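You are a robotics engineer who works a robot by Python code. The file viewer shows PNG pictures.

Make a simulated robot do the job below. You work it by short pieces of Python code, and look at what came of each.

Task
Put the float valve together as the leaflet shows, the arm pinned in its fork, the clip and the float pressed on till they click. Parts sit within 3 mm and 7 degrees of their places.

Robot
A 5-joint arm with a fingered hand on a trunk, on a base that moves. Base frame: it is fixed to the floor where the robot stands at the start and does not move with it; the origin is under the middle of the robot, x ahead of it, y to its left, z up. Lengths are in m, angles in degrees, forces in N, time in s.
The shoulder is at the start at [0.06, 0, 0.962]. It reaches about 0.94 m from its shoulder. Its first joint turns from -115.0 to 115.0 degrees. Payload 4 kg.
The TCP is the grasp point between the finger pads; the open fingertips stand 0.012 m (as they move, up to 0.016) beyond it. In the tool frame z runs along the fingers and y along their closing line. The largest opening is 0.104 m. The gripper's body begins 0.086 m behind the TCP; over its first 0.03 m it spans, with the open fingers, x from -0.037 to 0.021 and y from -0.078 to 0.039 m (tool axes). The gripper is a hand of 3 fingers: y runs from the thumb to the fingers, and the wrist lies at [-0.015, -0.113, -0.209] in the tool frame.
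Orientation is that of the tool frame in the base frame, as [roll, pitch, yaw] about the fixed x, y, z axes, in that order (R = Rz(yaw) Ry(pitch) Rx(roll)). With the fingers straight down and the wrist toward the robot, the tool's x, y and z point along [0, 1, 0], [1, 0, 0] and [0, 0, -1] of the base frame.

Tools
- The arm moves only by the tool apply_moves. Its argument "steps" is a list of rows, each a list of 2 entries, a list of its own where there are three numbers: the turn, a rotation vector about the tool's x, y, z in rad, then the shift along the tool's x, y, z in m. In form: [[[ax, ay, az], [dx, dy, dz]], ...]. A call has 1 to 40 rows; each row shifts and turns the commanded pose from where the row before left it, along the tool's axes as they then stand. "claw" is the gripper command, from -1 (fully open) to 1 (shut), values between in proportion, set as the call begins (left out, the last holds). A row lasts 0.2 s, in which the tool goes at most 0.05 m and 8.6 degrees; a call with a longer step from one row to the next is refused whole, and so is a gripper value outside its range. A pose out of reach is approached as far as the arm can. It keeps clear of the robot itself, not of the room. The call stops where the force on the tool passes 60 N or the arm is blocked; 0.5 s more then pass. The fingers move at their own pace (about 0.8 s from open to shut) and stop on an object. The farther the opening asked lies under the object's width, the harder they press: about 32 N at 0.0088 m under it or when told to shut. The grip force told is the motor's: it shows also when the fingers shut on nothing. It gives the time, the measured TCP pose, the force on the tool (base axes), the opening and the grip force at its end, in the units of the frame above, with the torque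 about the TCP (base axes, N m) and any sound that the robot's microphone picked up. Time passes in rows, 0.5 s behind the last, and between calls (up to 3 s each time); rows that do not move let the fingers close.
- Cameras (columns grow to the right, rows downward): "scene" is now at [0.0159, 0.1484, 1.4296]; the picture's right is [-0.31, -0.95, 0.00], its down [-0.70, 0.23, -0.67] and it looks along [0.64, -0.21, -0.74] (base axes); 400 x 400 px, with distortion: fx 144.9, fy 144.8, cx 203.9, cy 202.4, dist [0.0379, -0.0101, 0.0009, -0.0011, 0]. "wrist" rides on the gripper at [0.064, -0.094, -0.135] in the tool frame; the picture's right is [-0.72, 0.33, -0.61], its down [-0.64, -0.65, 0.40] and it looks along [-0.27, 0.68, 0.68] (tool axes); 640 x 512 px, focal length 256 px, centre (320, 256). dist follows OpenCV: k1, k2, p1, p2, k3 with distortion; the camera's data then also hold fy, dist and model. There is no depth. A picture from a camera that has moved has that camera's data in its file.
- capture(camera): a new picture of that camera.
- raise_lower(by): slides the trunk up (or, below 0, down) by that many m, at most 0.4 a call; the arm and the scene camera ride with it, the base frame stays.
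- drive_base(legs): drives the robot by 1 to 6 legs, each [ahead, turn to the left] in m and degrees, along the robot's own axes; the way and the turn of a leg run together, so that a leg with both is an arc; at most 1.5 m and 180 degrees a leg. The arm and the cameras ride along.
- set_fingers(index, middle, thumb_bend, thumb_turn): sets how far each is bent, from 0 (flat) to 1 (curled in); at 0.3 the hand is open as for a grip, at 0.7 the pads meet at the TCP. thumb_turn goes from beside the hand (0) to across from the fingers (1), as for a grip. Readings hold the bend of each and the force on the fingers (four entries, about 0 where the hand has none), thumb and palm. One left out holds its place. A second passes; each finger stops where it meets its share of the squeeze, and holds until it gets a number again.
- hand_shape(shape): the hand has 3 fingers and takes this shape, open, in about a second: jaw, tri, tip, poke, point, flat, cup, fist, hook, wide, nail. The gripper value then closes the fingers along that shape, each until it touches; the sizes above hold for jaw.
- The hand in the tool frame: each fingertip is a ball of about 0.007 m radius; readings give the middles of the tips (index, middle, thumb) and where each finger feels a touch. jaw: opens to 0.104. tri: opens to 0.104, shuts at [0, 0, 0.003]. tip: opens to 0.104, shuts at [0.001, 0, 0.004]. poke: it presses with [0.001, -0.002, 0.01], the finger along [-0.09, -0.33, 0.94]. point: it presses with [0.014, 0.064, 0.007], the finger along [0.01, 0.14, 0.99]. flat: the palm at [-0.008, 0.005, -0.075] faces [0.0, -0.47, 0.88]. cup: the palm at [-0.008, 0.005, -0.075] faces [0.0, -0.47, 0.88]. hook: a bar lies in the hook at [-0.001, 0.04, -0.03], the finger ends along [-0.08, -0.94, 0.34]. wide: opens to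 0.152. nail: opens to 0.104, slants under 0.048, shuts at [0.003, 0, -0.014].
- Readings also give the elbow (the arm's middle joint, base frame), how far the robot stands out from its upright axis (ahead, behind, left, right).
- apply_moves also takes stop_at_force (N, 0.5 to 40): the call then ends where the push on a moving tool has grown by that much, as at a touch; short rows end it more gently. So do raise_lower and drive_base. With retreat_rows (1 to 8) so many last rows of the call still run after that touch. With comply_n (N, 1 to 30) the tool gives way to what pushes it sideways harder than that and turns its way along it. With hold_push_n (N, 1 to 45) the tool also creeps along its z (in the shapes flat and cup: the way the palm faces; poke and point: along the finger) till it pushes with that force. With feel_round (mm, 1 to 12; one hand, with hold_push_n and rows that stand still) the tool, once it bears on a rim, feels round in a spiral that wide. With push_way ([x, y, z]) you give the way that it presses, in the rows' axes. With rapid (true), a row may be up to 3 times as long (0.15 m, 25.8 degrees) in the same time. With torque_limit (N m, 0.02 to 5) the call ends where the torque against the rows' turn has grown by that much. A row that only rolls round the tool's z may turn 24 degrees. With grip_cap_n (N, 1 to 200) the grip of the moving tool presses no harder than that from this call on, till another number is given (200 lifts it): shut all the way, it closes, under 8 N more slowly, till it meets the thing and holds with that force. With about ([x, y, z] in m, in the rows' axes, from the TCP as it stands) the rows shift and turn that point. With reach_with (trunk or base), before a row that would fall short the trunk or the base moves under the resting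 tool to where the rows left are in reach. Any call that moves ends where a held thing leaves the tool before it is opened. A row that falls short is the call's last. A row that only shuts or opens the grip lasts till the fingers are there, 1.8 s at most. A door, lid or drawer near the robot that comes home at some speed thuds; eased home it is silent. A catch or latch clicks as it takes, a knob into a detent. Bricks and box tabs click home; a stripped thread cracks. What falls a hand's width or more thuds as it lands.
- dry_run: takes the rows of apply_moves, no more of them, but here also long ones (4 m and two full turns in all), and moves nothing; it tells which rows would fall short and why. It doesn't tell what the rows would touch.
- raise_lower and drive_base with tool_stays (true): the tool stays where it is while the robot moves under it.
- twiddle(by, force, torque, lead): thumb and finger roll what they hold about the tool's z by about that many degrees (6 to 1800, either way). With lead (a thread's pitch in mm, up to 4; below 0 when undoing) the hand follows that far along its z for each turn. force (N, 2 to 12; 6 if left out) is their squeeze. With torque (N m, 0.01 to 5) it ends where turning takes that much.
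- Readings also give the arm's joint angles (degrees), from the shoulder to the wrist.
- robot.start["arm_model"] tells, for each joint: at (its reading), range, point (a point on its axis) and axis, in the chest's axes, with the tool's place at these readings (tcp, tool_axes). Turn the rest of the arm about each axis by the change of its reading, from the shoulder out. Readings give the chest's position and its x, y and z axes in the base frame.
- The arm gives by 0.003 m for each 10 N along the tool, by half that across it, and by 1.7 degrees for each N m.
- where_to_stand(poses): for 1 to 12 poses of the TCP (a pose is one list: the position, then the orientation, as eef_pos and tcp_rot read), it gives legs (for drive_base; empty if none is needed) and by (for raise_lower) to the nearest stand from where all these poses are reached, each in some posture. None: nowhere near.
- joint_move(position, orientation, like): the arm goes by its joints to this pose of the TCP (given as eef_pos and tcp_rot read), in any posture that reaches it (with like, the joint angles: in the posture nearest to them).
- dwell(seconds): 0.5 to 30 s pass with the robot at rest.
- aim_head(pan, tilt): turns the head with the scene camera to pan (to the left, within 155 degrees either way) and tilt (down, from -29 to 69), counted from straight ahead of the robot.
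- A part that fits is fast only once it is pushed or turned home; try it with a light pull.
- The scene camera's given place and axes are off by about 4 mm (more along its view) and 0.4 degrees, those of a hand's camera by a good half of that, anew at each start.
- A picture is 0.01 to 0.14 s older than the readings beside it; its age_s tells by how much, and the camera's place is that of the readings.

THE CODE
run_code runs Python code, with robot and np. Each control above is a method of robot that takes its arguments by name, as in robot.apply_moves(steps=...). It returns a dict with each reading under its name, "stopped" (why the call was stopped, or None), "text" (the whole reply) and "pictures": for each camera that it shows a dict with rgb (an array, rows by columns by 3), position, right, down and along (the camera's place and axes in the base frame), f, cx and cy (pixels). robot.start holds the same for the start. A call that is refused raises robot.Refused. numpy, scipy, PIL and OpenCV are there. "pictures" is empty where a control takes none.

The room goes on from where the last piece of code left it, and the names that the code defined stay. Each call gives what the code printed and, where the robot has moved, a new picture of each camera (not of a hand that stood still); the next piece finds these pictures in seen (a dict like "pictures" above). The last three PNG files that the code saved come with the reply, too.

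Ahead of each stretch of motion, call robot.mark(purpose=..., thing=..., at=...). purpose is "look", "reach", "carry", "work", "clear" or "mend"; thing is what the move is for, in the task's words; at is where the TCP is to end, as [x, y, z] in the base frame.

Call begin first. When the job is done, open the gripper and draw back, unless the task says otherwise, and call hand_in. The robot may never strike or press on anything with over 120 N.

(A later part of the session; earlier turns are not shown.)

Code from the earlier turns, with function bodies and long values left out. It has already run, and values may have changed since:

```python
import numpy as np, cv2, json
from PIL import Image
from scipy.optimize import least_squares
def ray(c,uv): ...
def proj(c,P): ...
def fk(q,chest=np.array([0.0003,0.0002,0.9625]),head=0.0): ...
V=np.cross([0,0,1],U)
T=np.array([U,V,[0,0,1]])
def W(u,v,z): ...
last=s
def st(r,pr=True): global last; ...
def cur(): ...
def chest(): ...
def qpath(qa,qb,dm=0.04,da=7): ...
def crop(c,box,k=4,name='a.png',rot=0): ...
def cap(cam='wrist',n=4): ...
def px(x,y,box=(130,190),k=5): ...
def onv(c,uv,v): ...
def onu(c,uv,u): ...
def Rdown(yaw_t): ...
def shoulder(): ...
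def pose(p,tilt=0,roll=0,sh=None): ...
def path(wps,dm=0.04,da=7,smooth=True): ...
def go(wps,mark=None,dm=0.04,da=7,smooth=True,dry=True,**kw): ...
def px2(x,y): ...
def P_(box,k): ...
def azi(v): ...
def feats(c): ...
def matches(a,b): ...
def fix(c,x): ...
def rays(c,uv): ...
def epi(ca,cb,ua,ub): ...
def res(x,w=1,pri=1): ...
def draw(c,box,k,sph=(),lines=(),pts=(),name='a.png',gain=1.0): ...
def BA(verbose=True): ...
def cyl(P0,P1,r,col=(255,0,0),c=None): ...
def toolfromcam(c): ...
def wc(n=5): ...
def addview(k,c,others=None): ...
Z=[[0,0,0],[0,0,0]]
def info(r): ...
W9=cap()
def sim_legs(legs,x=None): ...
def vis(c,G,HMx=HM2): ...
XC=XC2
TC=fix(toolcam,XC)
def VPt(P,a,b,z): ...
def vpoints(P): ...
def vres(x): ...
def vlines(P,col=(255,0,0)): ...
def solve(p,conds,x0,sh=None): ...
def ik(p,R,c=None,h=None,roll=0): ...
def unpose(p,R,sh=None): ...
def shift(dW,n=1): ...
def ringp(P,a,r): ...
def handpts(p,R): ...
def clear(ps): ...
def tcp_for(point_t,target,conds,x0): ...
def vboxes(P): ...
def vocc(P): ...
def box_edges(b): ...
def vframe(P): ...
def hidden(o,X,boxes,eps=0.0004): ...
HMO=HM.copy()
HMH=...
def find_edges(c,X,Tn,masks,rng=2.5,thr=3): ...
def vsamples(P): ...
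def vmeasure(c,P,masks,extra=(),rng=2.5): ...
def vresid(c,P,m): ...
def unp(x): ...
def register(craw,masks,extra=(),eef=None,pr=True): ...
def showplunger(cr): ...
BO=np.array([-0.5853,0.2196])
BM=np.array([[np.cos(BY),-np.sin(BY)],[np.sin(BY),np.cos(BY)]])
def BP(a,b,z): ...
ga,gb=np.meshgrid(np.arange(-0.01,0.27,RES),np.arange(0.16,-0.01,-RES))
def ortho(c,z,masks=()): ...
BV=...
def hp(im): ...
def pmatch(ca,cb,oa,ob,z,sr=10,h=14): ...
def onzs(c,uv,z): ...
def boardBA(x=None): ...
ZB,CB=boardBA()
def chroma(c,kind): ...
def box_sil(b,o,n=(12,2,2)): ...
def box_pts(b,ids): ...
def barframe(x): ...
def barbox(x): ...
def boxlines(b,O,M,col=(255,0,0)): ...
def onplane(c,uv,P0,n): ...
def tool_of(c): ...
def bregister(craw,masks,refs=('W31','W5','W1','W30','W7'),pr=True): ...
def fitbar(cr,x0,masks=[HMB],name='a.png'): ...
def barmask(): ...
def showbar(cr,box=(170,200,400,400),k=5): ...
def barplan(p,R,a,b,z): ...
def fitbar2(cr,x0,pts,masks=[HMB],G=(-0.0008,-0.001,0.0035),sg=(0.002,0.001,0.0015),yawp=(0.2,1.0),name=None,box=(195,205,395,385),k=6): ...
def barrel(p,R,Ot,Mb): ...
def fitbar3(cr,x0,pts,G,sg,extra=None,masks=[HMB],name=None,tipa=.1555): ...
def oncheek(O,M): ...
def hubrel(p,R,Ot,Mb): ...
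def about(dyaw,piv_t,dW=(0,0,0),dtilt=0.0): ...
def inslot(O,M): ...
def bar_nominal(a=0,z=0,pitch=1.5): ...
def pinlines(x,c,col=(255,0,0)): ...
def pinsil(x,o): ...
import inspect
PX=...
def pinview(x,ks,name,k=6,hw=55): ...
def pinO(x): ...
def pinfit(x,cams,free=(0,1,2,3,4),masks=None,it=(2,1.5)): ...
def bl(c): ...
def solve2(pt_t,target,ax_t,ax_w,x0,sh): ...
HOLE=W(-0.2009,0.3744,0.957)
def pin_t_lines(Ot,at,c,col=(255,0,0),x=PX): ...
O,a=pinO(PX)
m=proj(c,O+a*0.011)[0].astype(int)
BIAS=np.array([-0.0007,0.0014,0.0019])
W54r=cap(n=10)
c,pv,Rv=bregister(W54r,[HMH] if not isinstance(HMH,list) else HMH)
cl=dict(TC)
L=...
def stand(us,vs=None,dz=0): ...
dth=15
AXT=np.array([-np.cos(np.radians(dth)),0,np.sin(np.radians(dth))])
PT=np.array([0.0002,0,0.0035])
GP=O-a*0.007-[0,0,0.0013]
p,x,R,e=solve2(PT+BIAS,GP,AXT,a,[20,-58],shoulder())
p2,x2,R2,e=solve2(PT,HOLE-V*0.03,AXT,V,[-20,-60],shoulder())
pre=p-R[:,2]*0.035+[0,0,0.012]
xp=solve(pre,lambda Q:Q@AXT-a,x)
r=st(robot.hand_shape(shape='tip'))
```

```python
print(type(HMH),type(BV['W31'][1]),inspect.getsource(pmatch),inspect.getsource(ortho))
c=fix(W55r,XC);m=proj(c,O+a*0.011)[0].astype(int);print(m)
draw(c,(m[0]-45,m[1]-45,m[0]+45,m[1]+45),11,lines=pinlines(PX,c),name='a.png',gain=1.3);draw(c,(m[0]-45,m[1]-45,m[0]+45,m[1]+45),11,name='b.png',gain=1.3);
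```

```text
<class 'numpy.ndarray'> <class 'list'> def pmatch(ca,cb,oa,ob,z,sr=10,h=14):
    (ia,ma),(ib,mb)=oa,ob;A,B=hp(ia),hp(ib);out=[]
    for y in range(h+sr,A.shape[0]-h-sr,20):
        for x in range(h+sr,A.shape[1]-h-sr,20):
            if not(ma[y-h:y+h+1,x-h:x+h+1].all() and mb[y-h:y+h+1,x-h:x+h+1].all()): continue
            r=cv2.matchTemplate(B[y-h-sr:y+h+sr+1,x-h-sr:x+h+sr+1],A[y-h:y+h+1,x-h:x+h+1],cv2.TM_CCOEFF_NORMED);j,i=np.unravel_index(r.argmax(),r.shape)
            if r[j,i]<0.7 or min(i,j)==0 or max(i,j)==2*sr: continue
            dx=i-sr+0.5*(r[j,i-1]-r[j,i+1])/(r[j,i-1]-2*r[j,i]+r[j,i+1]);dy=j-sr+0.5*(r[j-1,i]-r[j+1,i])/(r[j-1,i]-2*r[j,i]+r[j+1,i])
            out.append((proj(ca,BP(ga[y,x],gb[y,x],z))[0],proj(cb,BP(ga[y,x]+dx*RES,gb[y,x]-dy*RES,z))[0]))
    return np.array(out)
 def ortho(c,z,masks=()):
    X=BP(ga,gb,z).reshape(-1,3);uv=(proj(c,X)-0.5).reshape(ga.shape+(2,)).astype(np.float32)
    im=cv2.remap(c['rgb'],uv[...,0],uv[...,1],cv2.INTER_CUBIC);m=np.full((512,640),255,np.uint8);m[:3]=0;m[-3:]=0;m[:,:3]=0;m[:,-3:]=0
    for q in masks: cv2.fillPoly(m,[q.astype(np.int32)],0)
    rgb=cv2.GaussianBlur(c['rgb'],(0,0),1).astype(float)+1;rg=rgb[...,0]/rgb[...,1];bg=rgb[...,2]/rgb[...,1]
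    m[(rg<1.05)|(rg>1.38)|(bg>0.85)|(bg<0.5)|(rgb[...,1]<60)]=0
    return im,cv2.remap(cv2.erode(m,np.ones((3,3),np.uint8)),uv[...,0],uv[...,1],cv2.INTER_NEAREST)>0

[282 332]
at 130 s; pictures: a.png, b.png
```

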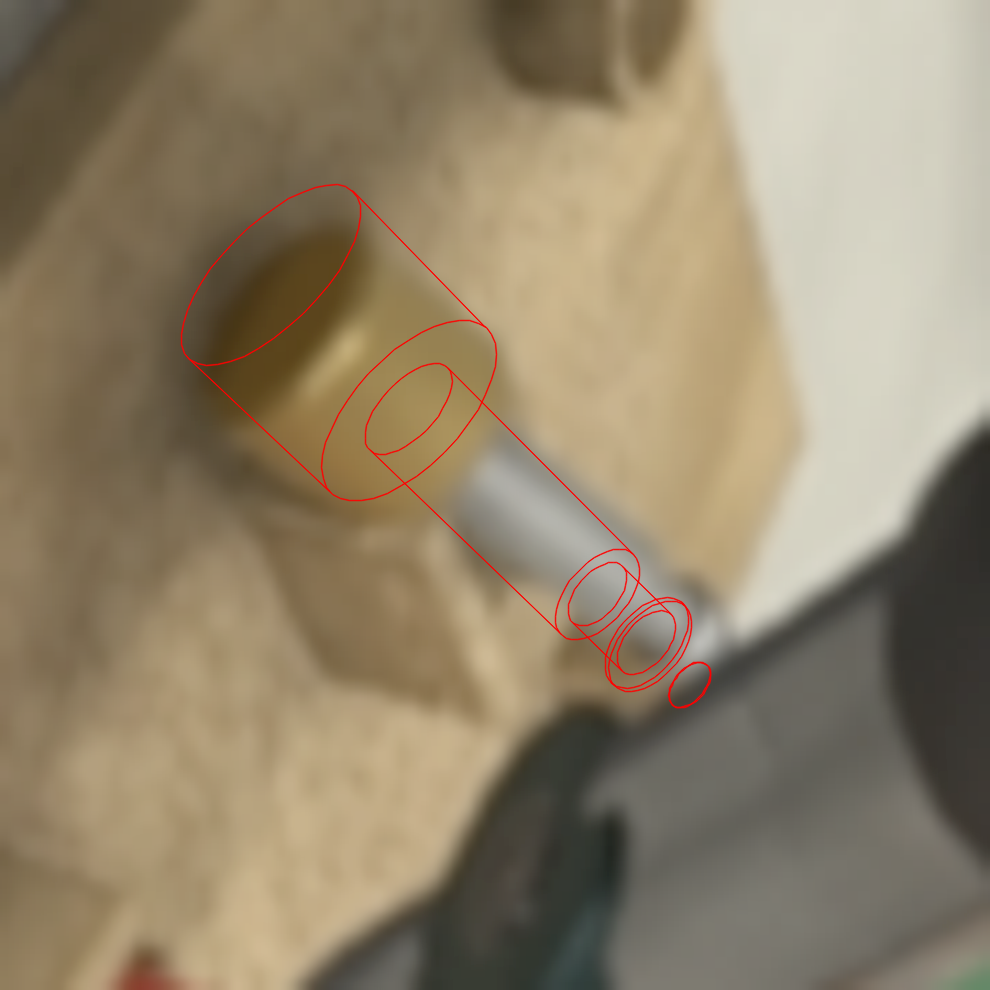

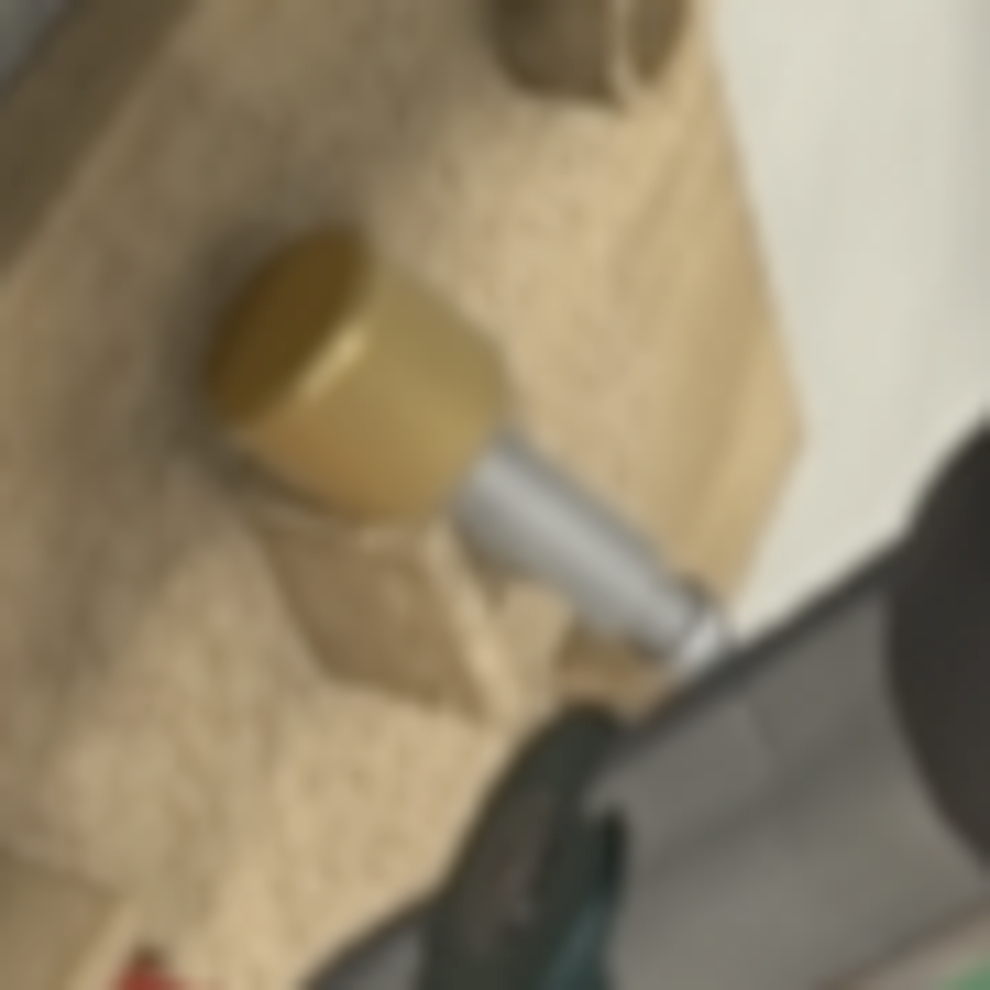

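```python
for k in ('W50','W51','W52'): BV[k]=(None,[HMH])
HMT=np.array([[255,410],[262,375],[290,345],[330,315],[338,285],[318,258],[335,228],[400,192],[640,200],[640,512],[530,512],[500,400],[430,335],[350,378],[300,402]],np.float32)
c,pv,Rv=bregister(W55r,[HMT],refs=('W50','W51','W52'));CB['W55']=c;print('diff',T@(pv-cur()[0])*1000)
c,_,_=bregister(W54r,[HMH],refs=('W50','W51','W52'));CB['W54']=c
def ray_axis(c,uv,O,a):
    o,d=ray(c,uv);n=np.cross(d,a);n/=np.linalg.norm(n);return abs((O-o)@n)
def ray_circ(c,uv,C,a,r):
    e1=np.cross(a,[0.3,0.5,0.8]);e1/=np.linalg.norm(e1);e2=np.cross(a,e1);t=np.linspace(0,2*np.pi,720)[:,None]
    q=proj(c,C+r*(np.cos(t)*e1+np.sin(t)*e2));d=np.linalg.norm(q-uv,axis=1);i=d.argmin();tg=q[(i+1)%719]-q[i-1 if i else 718];tg/=np.linalg.norm(tg);v=np.array(uv)-q[i]
    return (tg[0]*v[1]-tg[1]*v[0])*np.linalg.norm(C-c['position'])/256
q55=P_((237,287),11);q54=P_((275,275),16)
obs=[('W55','h',[q55(385,255),q55(470,335),q55(240,452),q55(330,510)]),('W55','s',[q55(520,432),q55(650,548),q55(465,530),q55(600,628)]),
('W55','b',[q55(203,378),q55(235,305),q55(285,252)]),('W55','f',[q55(508,400),q55(475,468),q55(430,515)]),
('W54','b',[q54(25,560),q54(105,410),q54(190,328)]),('W54','h',[q54(90,665),q54(290,768)])]
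def pres(x,obs):
    O,a=pinO(x);r=[]
    for k,kind,pts in obs:
        c=CB[k] if isinstance(k,str) else k
        for uv in pts:
            r.append({'h':lambda:ray_axis(c,uv,O,a)-0.008,'s':lambda:ray_axis(c,uv,O,a)-0.004,'b':lambda:ray_circ(c,uv,O-a*0.0157,a,0.008),'f':lambda:ray_circ(c,uv,O-a*0.0003,a,0.008)}[kind]())
    return np.array(r)
def f(y):
    x=PX.copy();x[:5]=y;el=np.radians(y[4]);return np.r_[pres(x,obs)/0.0003,(y[2]-0.016*np.sin(el)-0.008*np.cos(el)-ZB)/0.0004]
r=least_squares(f,PX[:5],x_scale=[1e-3]*3+[1,1]);PY=PX.copy();PY[:5]=r.x;print(PY[:5],PX[:5],r.fun.round(1),np.sqrt(np.diag(np.linalg.inv(r.jac.T@r.jac))))
pinview(PY,['W55','W54'],'a.png',k=8,hw=42)
```

```text
breg n 5 med px 0.11 [-0.35  1.8  -0.79 -0.11 -0.03  0.  ] tool [-0.5106  0.2348  0.9133]
diff [1.4075 0.36   0.2567]
breg n 228 med px 0.06 [-2.22 -1.41 -1.65  0.04 -0.07 -0.31] tool [-0.5167  0.2548  0.8898]
[ -0.5164   0.2683   0.8763 112.457   19.3236] [ -0.5191   0.2669   0.8755 102.6898  27.8   ] [-1.5 -2.8  3.3  1.7  0.4 -1.3 -0.2 -1.5  3.4  6.8  6.3 -3.  -2.9 -4.1 -6.2 -6.4 -7.6 -3.  -4.9  9.7] [0.0007 0.0007 0.0009 1.894  4.1939]
at 130 s; pictures: a.png
```

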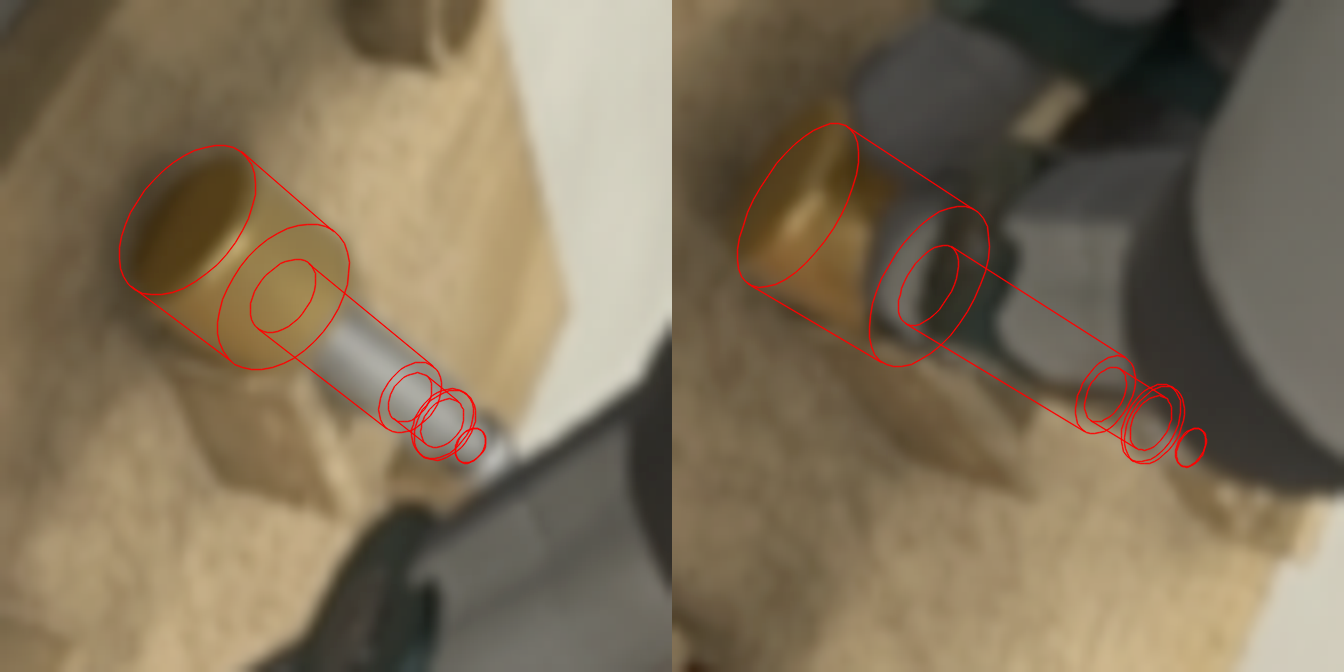

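```python
def pres(x,obs):
    O,a=pinO(x);r=[]
    for k,kind,pts in obs:
        c=CB[k] if isinstance(k,str) else k
        for uv in pts:
            if isinstance(kind,tuple): r.append(ray_circ(c,uv,O+a*kind[0],a,kind[1]))
            else: r.append({'h':lambda:ray_axis(c,uv,O,a)-0.008,'s':lambda:ray_axis(c,uv,O,a)-0.004,'b':lambda:ray_circ(c,uv,O-a*0.0157,a,0.0079),'f':lambda:ray_circ(c,uv,O-a*0.0003,a,0.008)}[kind]())
    return np.array(r)
obs=[('W55','h',[q55(385,255),q55(470,335),q55(240,452),q55(330,510)]),('W55','s',[q55(520,432),q55(650,548),q55(465,530),q55(600,628)]),
('W55','b',[q55(203,378),q55(235,305),q55(285,252)]),('W55','f',[q55(508,400),q55(475,468),q55(430,515)]),('W55',(0.0304,0.004),[q55(712,650)])]
def f(y):
    x=PX.copy();x[:5]=y;el=np.radians(y[4]);return np.r_[pres(x,obs)/0.0003,(y[2]-0.016*np.sin(el)-0.008*np.cos(el)-ZB)/0.0004]
r=least_squares(f,PX[:5],x_scale=[1e-3]*3+[1,1]);PY=PX.copy();PY[:5]=r.x;print(PY[:5],PX[:5],r.fun.round(1),np.sqrt(np.diag(np.linalg.inv(r.jac.T@r.jac))))
hb=W(np.cos(np.radians(102.4)),np.sin(np.radians(102.4)),0)
RRc=W(-0.5121,0.2729,0.8775);LRc=W(-0.5273,0.2695,0.8769)
CRL=[([P+[0,0,ZB-P[2]],P,P+hb*0.03],(0,255,0)) for P in (RRc,LRc)]+[([RRc+[0,0,ZB-RRc[2]]+hb*0.03,RRc+[0,0,ZB-RRc[2]],LRc+[0,0,ZB-LRc[2]]],(0,255,0))]
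ims=[draw(CB[k],bx,7,lines=pinlines(x_,CB[k])+CRL,name=None,gain=1.3) for k,bx,x_ in [('W55',(237,287,327,377),PY),('W50',(250,290,340,380),PX),('W54',(260,275,350,365),PY),('W5',(150,220,240,310),PX)]]
Image.fromarray(np.vstack([np.hstack(ims[:2]),np.hstack(ims[2:])])).save('a.png')
```

```text
[ -0.5198   0.2742   0.8751 109.0093  30.4837] [ -0.5191   0.2669   0.8755 102.6898  27.8   ] [ 1.9 -0.6  2.   0.8  1.4 -1.9 -0.8 -1.  -0.3 -0.8 -1.1 -1.2 -0.6 -0.6 -0.4  1.3] [0.0005 0.0006 0.0003 0.6124 0.767 ]
at 130 s; pictures: a.png
```

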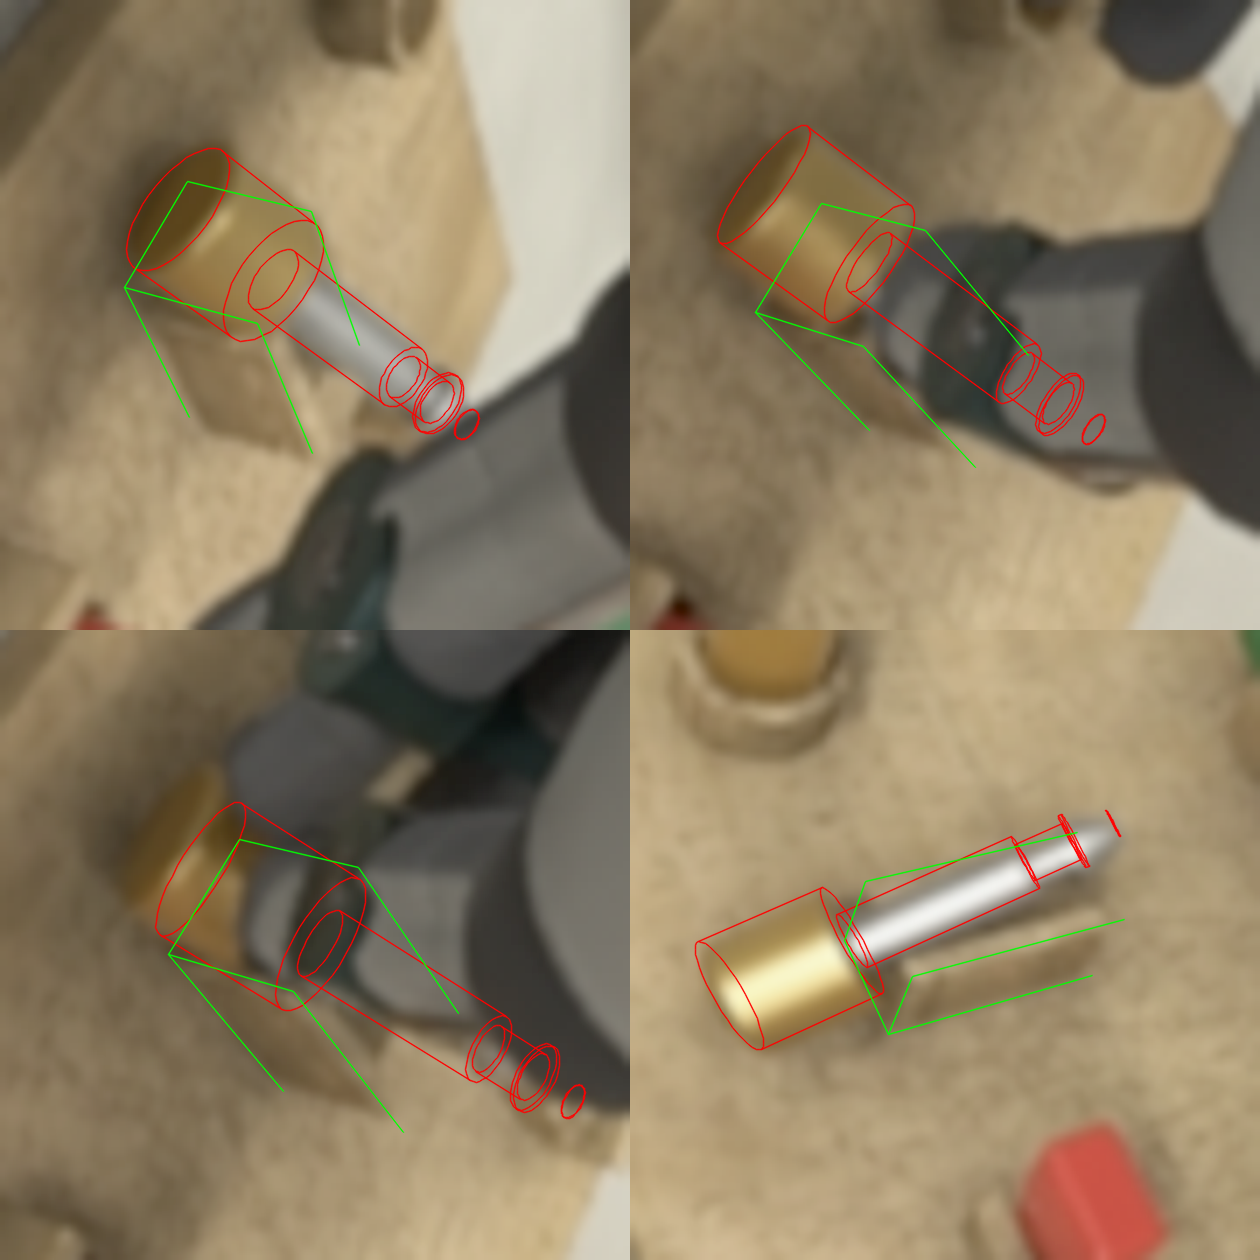

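```python
def warp_to(cref,c,z,masks=()):
    yy,xx=np.mgrid[0:512,0:640]+0.5;d=((xx-c['cx'])/c['f'])[...,None]*c['right']+((yy-c['cy'])/c['f'])[...,None]*c['down']+c['along']
    s=(z-c['position'][2])/np.minimum(d[...,2],-1e-3);X=c['position']+d*s[...,None];uv=(proj(cref,X.reshape(-1,3))-0.5).reshape(512,640,2).astype(np.float32)
    im=cv2.remap(cv2.GaussianBlur(cref['rgb'].astype(np.float32),(0,0),0.6),uv[...,0],uv[...,1],cv2.INTER_CUBIC)
    m=cv2.remap(woodmask(cref,masks),uv[...,0],uv[...,1],cv2.INTER_NEAREST)
    ab=((X@T.T)[...,:2]-BO)@BM;m[(ab[...,0]<ga.min())|(ab[...,0]>ga.max())|(ab[...,1]<gb.min())|(ab[...,1]>gb.max())|(d[...,2]>-1e-3)]=0
    return im,m,X
def woodmask(c,masks):
    m=np.full((512,640),255,np.uint8);m[:3]=0;m[-3:]=0;m[:,:3]=0;m[:,-3:]=0
    for q in masks: cv2.fillPoly(m,[q.astype(np.int32)],0)
    rgb=cv2.GaussianBlur(c['rgb'],(0,0),1).astype(float)+1;rg=rgb[...,0]/rgb[...,1];bg=rgb[...,2]/rgb[...,1]
    m[(rg<1.05)|(rg>1.38)|(bg>0.85)|(bg<0.5)|(rgb[...,1]<60)]=0;return cv2.erode(m,np.ones((3,3),np.uint8))
def hp2(im):
    g=np.log(im.astype(np.float32).mean(2)+5);return cv2.GaussianBlur(g,(0,0),0.6)-cv2.GaussianBlur(g,(0,0),3)
def bregister2(craw,masks,refs=('W50','W51','W52','W5','W31'),h=8,thr=0.6,pr=True):
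    c0=fix(craw,XC);x=np.zeros(6);sc=np.array([1.2,1.2,1.2,.12,.12,.12]);B=hp2(c0['rgb']);mb=woodmask(c0,masks)
    for sr in (6,3):
        c=fix(c0,np.r_[x,0]);Xs=[];uv=[]
        for k in refs:
            im,m,X=warp_to(CB[k],c,ZB,BV[k][1]);A=hp2(np.clip(im,0,255))
            for y in range(h+sr,511-h-sr,8):
                for x_ in range(h+sr,639-h-sr,8):
                    if not(m[y-h:y+h+1,x_-h:x_+h+1].all() and mb[y-h:y+h+1,x_-h:x_+h+1].all()): continue
                    r=cv2.matchTemplate(B[y-h-sr:y+h+sr+1,x_-h-sr:x_+h+sr+1],A[y-h:y+h+1,x_-h:x_+h+1],cv2.TM_CCOEFF_NORMED);j,i=np.unravel_index(r.argmax(),r.shape)
                    if r[j,i]<thr or min(i,j)==0 or max(i,j)==2*sr: continue
                    dx=i-sr+0.5*(r[j,i-1]-r[j,i+1])/(r[j,i-1]-2*r[j,i]+r[j,i+1]);dy=j-sr+0.5*(r[j-1,i]-r[j+1,i])/(r[j-1,i]-2*r[j,i]+r[j+1,i])
                    Xs.append(X[y,x_]);uv.append((x_+.5+dx,y+.5+dy))
        Xs=np.array(Xs);uv=np.array(uv)
        r=least_squares(lambda x:np.r_[((proj(fix(c0,np.r_[x,0]),Xs)-uv)/0.6).ravel(),x/sc],x,x_scale=sc,loss='cauchy',f_scale=1.5);x=r.x
    c=fix(c0,np.r_[x,0]);p,R=tool_of(c)
    if pr: print('breg2 n',len(Xs),'med px',(np.median(np.abs(r.fun))*.6).round(2),x.round(2),'tool',T@p)
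    return c,p,R
c,pv,Rv=bregister2(W55r,[HMT]);CB['W55']=c;print('diff',T@(pv-cur()[0])*1000)
r=least_squares(f,PX[:5],x_scale=[1e-3]*3+[1,1]);PY=PX.copy();PY[:5]=r.x;print(PY[:5],PX[:5],r.fun.round(1))
ims=[draw(CB[k],bx,7,lines=pinlines(x_,CB[k])+CRL,name=None,gain=1.3) for k,bx,x_ in [('W55',(237,287,327,377),PY),('W54',(260,275,350,365),PY)]]
Image.fromarray(np.hstack(ims[:2])).save('a.png')
```

```text
breg2 n 508 med px 0.1 [-2.47 -0.41 -3.29  0.28 -0.06 -0.08] tool [-0.5096  0.2307  0.9115]
diff [ 2.3742 -3.7975 -1.5158]
[ -0.5174   0.2679   0.8745 109.8189  29.4022] [ -0.5191   0.2669   0.8755 102.6898  27.8   ] [ 1.4 -1.   1.7  0.5  1.2 -2.  -0.9 -1.2  0.3 -0.1 -0.4 -0.6  0.1  0.1 -0.1  0.3]
at 130 s; pictures: a.png
```

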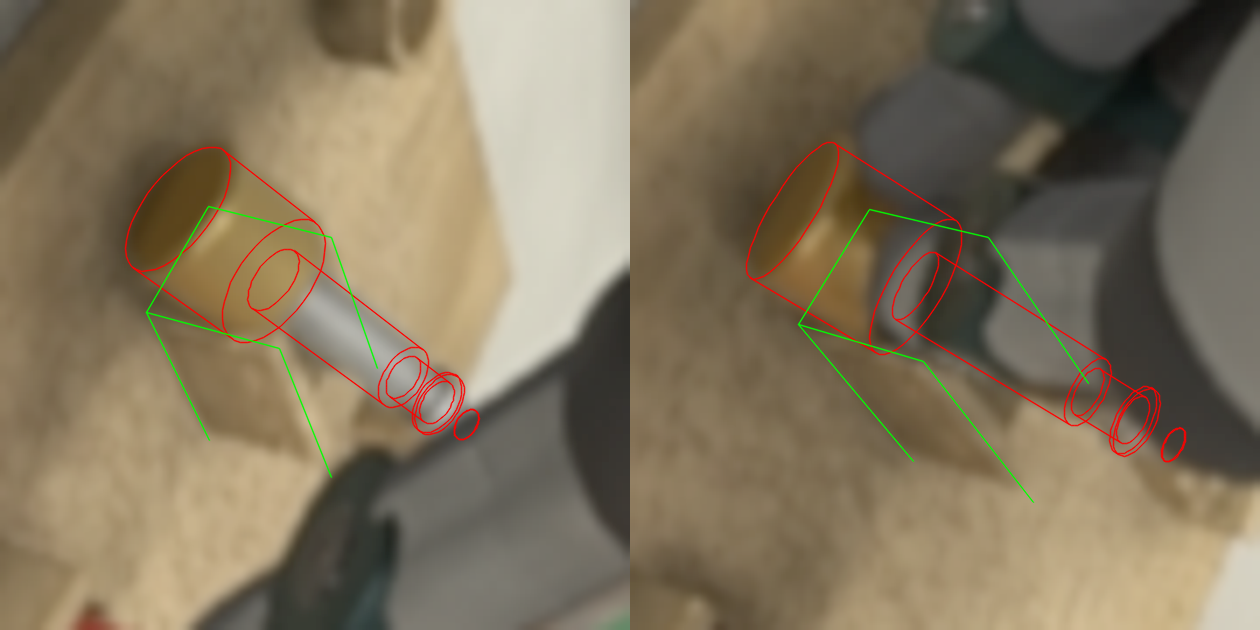

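```python
BV['W55']=(None,[HMT]);O,a=pinO(PY);GP=O-a*0.007
off=cur()[0]-pv
p,x,R,e=solve2(PT+BIAS,GP,AXT,a,[20,-58],shoulder());print(x,np.degrees(np.arcsin(-R[2,1])))
pg=p+off*0.7
r=go([(pg-R[:,2]*0.007+[0,0,0.003],x[0],x[1])],mark=('mend','pin'),dm=0.009,claw=0.45)
W56r=cap(n=8);c,pv,Rv=bregister2(W56r,[HMH],refs=('W50','W51','W52','W55'));CB['W56']=c
print('diff',T@(pv-cur()[0])*1000,'GP in tool',(Rv.T@(GP-pv)-BIAS)*1000,'axis',Rv.T@a,last['fingertips'])
draw(c,(265,270,345,350),12,lines=pinlines(PY,c)+CRL,name='a.png',gain=1.4);draw(c,(265,270,345,350),12,name='b.png',gain=1.4);
```

```text
[ 13.5191 -64.6632] 6.824917314526686
t 132.0 stop None pos [0.5488, 0.1666, 0.8832] uvz [-0.5135  0.2554  0.8832] rot [-170.5, 44.4, 156.3] F [0.1, -0.3, 0.5] Tq [-0.01, 0.04, -0.02] open 0.0304 grip 7.2 q [29.7, 41.9, 76.2, 11.1, -64.8] chest [-0.2305, -0.0157, 0.9628]
 rows 5 err mm [ 0.6 -0.8 -0.5] deg [-0.1 -0.2 -0.1]
breg2 n 682 med px 0.07 [-1.33  0.01 -2.68  0.24 -0.02 -0.04] tool [-0.5112  0.2529  0.8821]
diff [ 2.3207 -2.4831 -1.0531] GP in tool [ 1.2323  1.2517 12.8177] axis [-0.9649 -0.0084  0.2624] [[0.0, 0.0203, 0.0043], [-0.0103, -0.0035, -0.0476], [-0.0006, -0.0219, 0.0029]]
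at 132 s; pictures: scene, wrist, a.png, b.png
```

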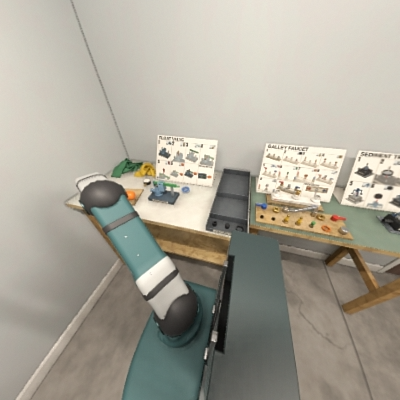

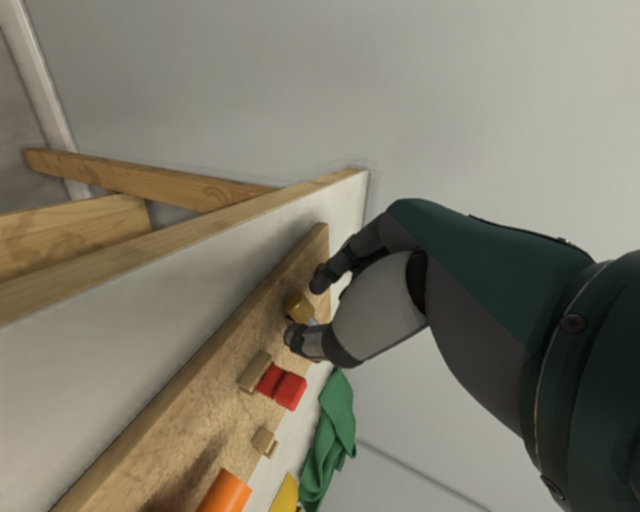

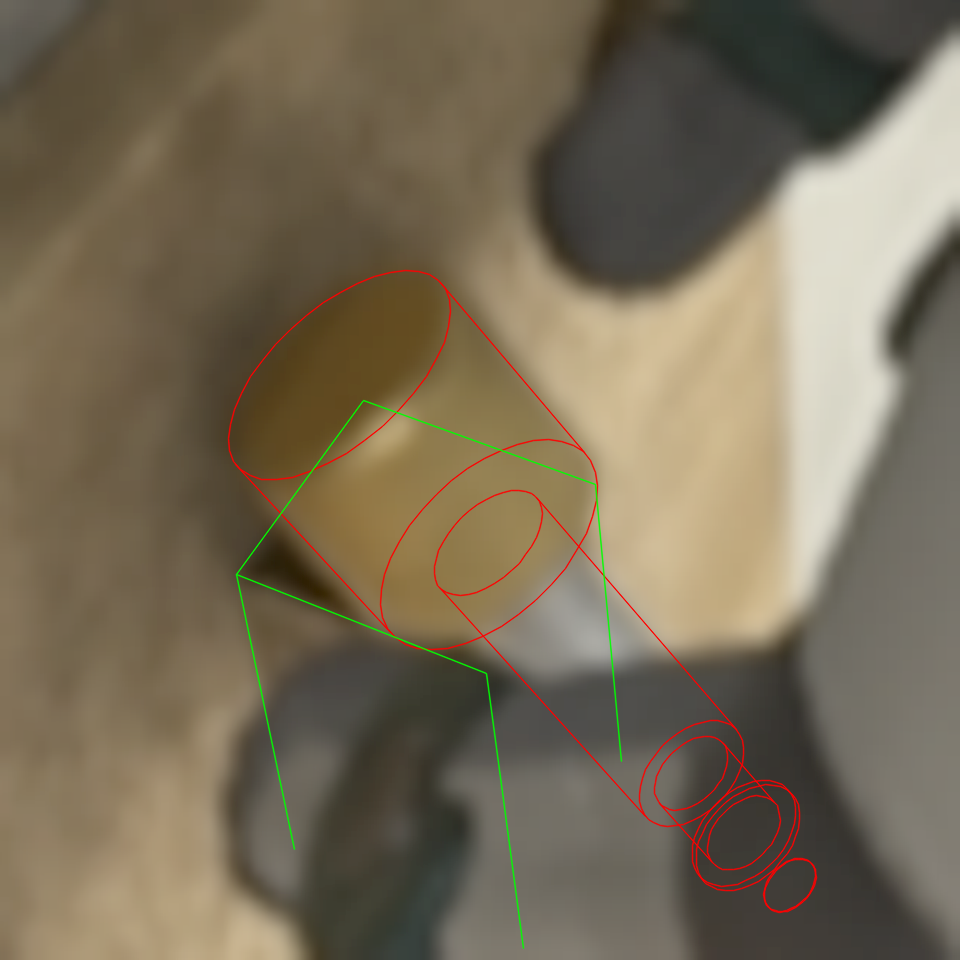

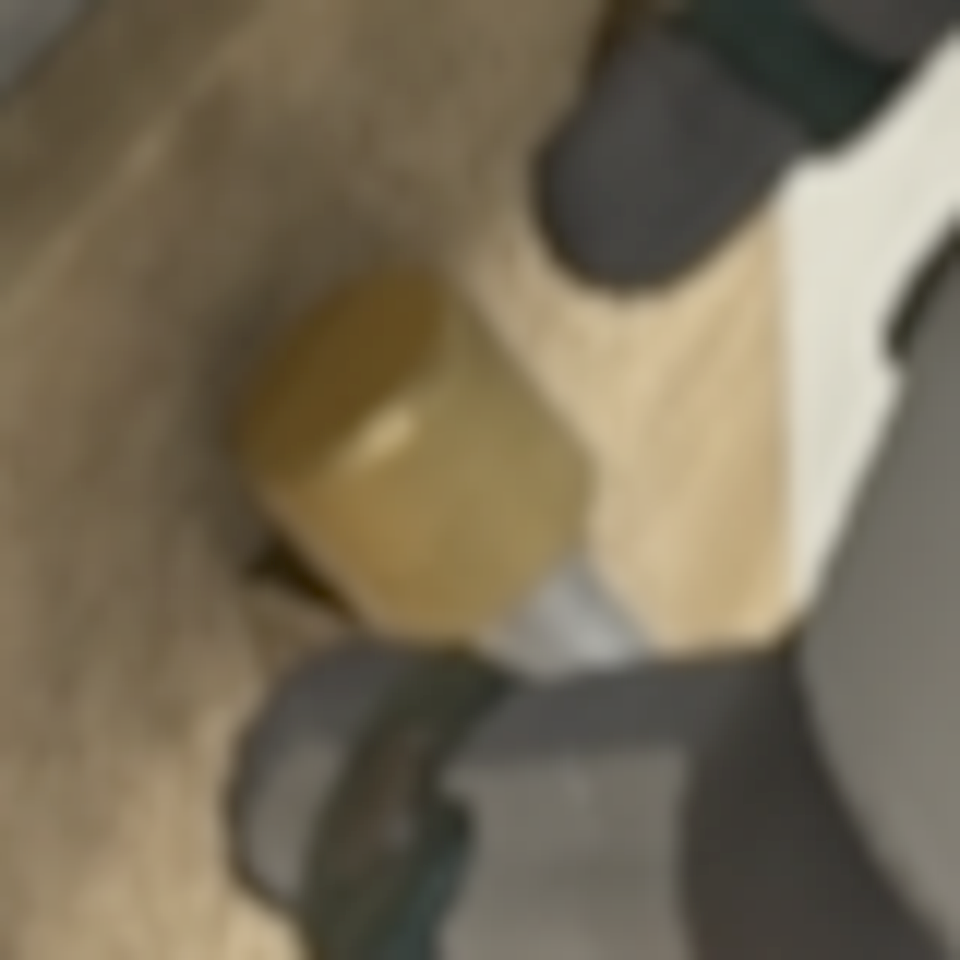

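```python
print(last['finger forces'],last['bend'])
d=np.array([0.0015,0.0015,0.0093]);robot.mark(purpose='mend',thing='pin',at=(cur()[0]+cur()[1]@d).tolist())
r=st(robot.apply_moves(steps=[[[0,0,0],(d*k).tolist()] for k in (.4,.35,.25)],stop_at_force=4));print(r.get('touch'),r['finger forces'],r['fingertips'])
W57r=cap(n=8);c,pv,Rv=bregister2(W57r,[HMH],refs=('W50','W51','W52','W55'));CB['W57']=c
print('diff',T@(pv-cur()[0])*1000,'GP in tool',(Rv.T@(GP-pv)-BIAS)*1000,'axis',Rv.T@a)
print('tip heights over board',[round((pv+Rv@(np.array(t)+BIAS))[2]-ZB,4) for t in last['fingertips']])
draw(c,(265,270,345,350),12,lines=pinlines(PY,c)+CRL,sph=[(pv+Rv@(np.array(t)+BIAS),0.007,(0,0,255)) for t in last['fingertips'][::2]],name='a.png',gain=1.4);
```

```text
[0.0, 0.1, 0.1, 0.1, 0.0, 0.0] [0.6, 0.93, 0.58, 1.0]
t 133.1 stop None pos [0.554, 0.1647, 0.8754] uvz [-0.516   0.2604  0.8754] rot [-170.4, 44.5, 156.1] F [-0.4, -0.4, 0.5] Tq [0.01, 0.02, 0.03] open 0.029 grip 0.0 q [30.0, 43.4, 75.0, 10.9, -64.9] chest [-0.2305, -0.0157, 0.9629]
[[0.005, 0.0228, 0.0121], None, None] [0.7, 0.0, 0.0, 0.0, 0.1, 0.0] [[0.001, 0.0205, 0.0037], [-0.0093, -0.0042, -0.0463], [-0.0006, -0.0219, 0.0029]]
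breg2 n 712 med px 0.08 [-0.91 -0.45 -2.22  0.3  -0.07 -0.13] tool [-0.5139  0.2585  0.8741]
diff [ 2.071  -1.8457 -1.3408] GP in tool [ 0.0182 -0.7207  2.8838] axis [-0.9648 -0.0063  0.2629]
tip heights over board [np.float64(0.0077), np.float64(0.0531), np.float64(0.0145)]
at 133 s; pictures: scene, wrist, a.png
```

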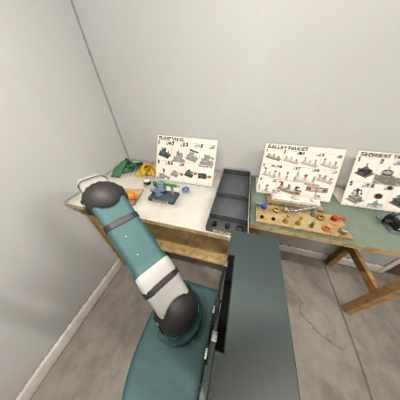

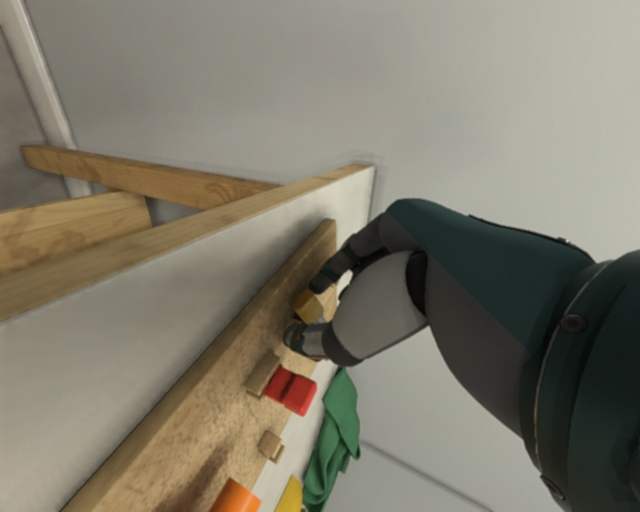

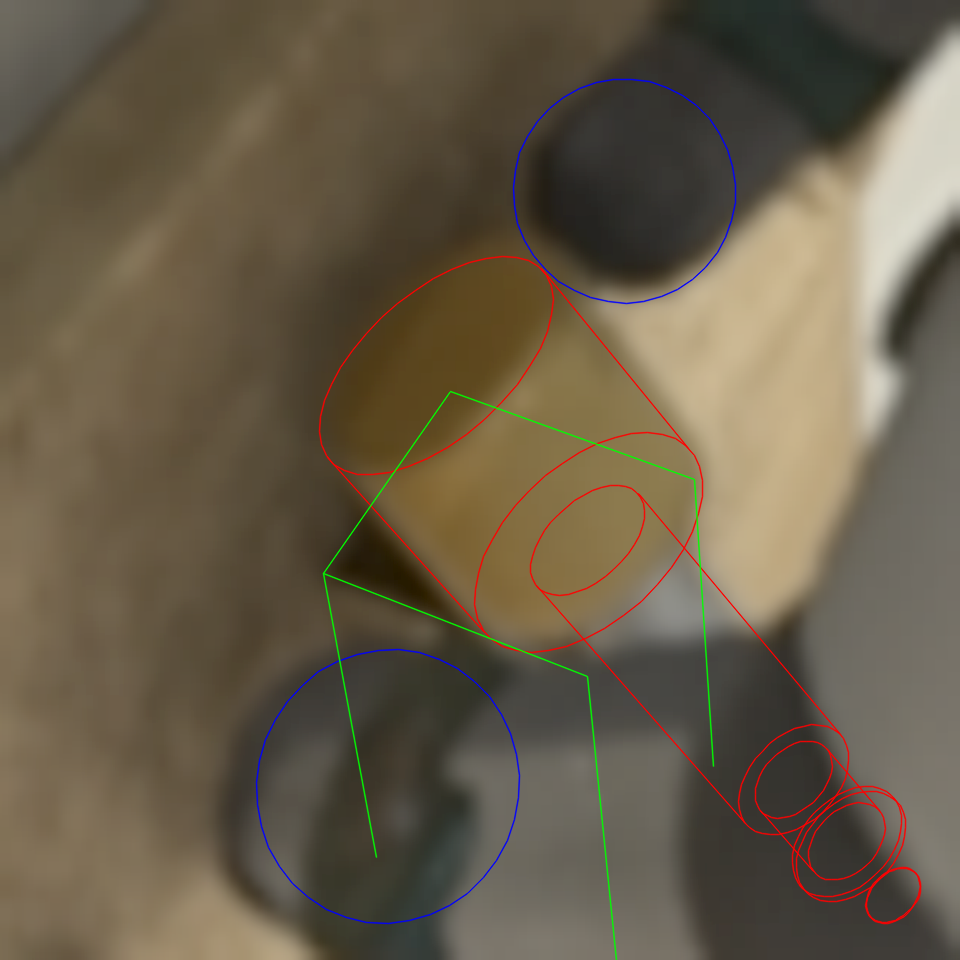

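```python
r=st(robot.apply_moves(steps=[Z]*4,claw=1,grip_cap_n=18));print(r.get('touch'),r['finger forces'],r['fingertips'],r['bend'])
W58r=cap(n=8);c,pv,Rv=bregister2(W58r,[HMH],refs=('W50','W51','W52','W55'));CB['W58']=c
print('diff',T@(pv-cur()[0])*1000,'GP in tool',(Rv.T@(GP-pv)-BIAS)*1000,'axis',Rv.T@a)
draw(c,(275,275,335,335),16,lines=pinlines(PY,c),name='a.png',gain=1.6);
```

```text
t 134.8 stop None pos [0.5538, 0.1647, 0.8752] uvz [-0.5158  0.2602  0.8752] rot [-170.4, 44.5, 156.1] F [0.2, 0.5, -0.2] Tq [0.0, -0.01, -0.02] open 0.0115 grip 8.0 q [30.0, 43.4, 75.1, 10.8, -64.9] chest [-0.2304, -0.0157, 0.9628]
[[0.0012, 0.0081, 0.0029], None, [0.0003, -0.0087, 0.0028]] [7.4, 0.0, 0.0, 0.1, 7.6, 0.0] [[0.0009, 0.0114, 0.0044], [-0.0085, -0.0035, -0.0545], [-0.0001, -0.0139, 0.003]] [0.65, 0.98, 0.65, 1.0]
breg2 n 711 med px 0.07 [-1.   -0.46 -2.34  0.28 -0.06 -0.14] tool [-0.5136  0.2584  0.8739]
diff [ 2.2208 -1.8767 -1.2562] GP in tool [-0.2547 -0.4989  2.9548] axis [-0.9647 -0.0063  0.2631]
at 135 s; pictures: scene, wrist, a.png
```

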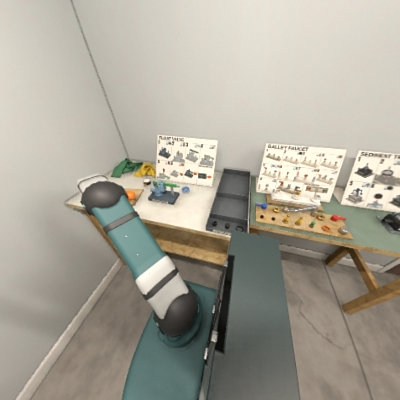

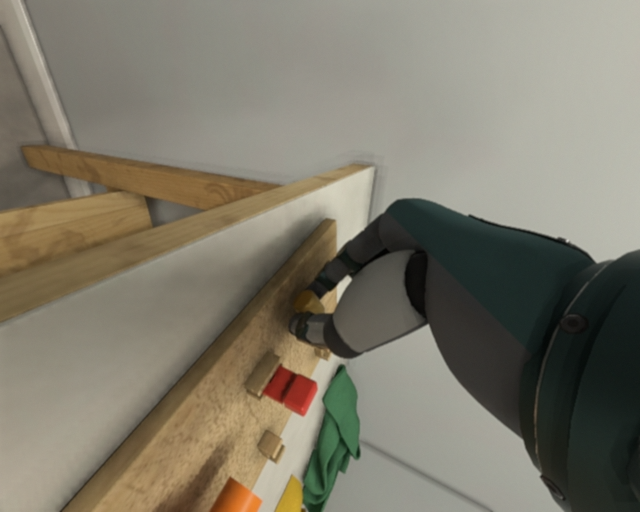

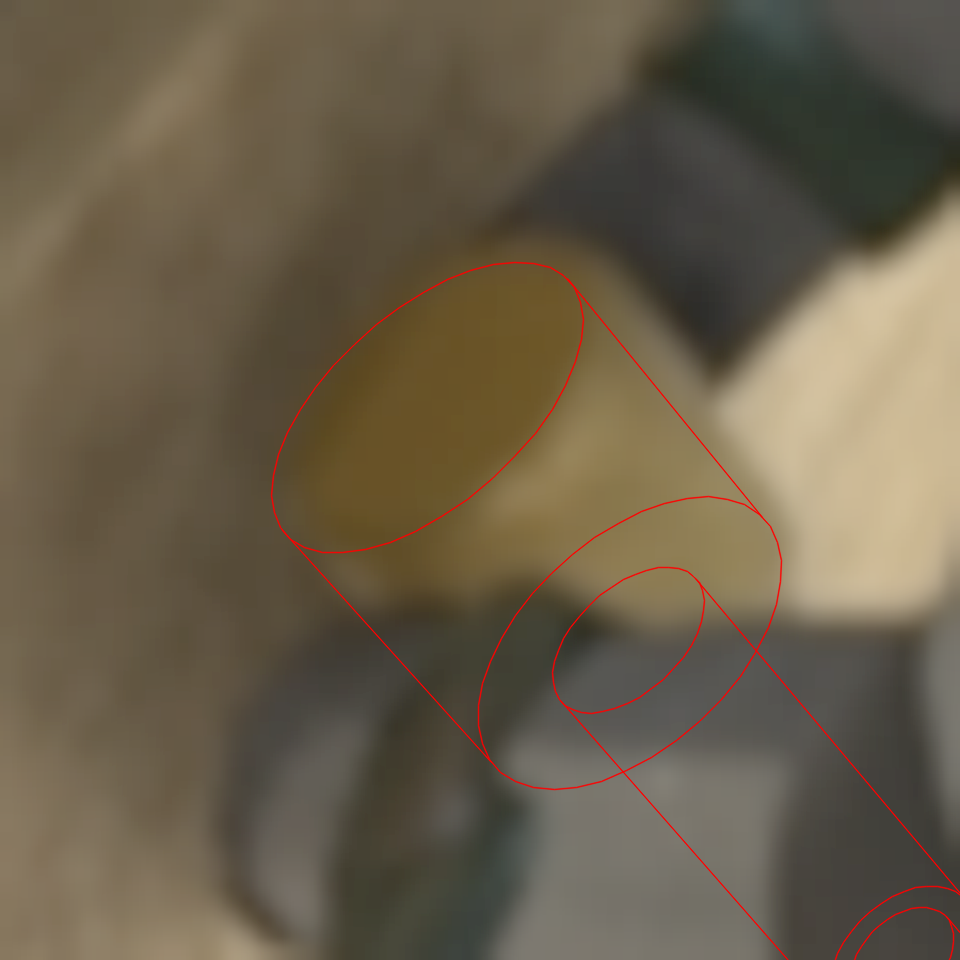

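```python
robot.mark(purpose='carry',thing='pin',at=(cur()[0]+[0,0,0.02]).tolist())
r=st(robot.apply_moves(steps=shift([0,0,0.005],2)+shift([0,0,0.015],3)));print(r.get('touch'),r['finger forces'],r['fingertips'],r['bend'])
W59r=cap(n=12);cl=dict(TC);cl['rgb']=W59r['rgb']
Ot=Rv.T@(O-pv)+[0,0.0008,0];at=Rv.T@a
draw(cl,(275,275,335,335),16,lines=pin_t_lines(Ot,at,cl),name='a.png',gain=1.6);draw(cl,(275,275,335,335),16,name='b.png',gain=1.6);
```

```text
t 136.3 stop None pos [0.5548, 0.1646, 0.895] uvz [-0.5165  0.261   0.895 ] rot [-170.4, 44.5, 156.1] F [0.2, -0.4, -0.6] Tq [0.0, 0.03, 0.0] open 0.0115 grip 7.8 q [30.0, 42.0, 74.1, 13.2, -64.9] chest [-0.2303, -0.0157, 0.9628]
[[0.0007, 0.0071, 0.0022], None, [-0.0003, -0.0102, 0.0022]] [7.4, 0.0, 0.1, 0.0, 7.4, 0.0] [[0.0009, 0.0114, 0.0044], [-0.009, -0.0031, -0.0592], [-0.0001, -0.0139, 0.003]] [0.65, 1.0, 0.65, 1.0]
at 136 s; pictures: scene, wrist, a.png, b.png
```

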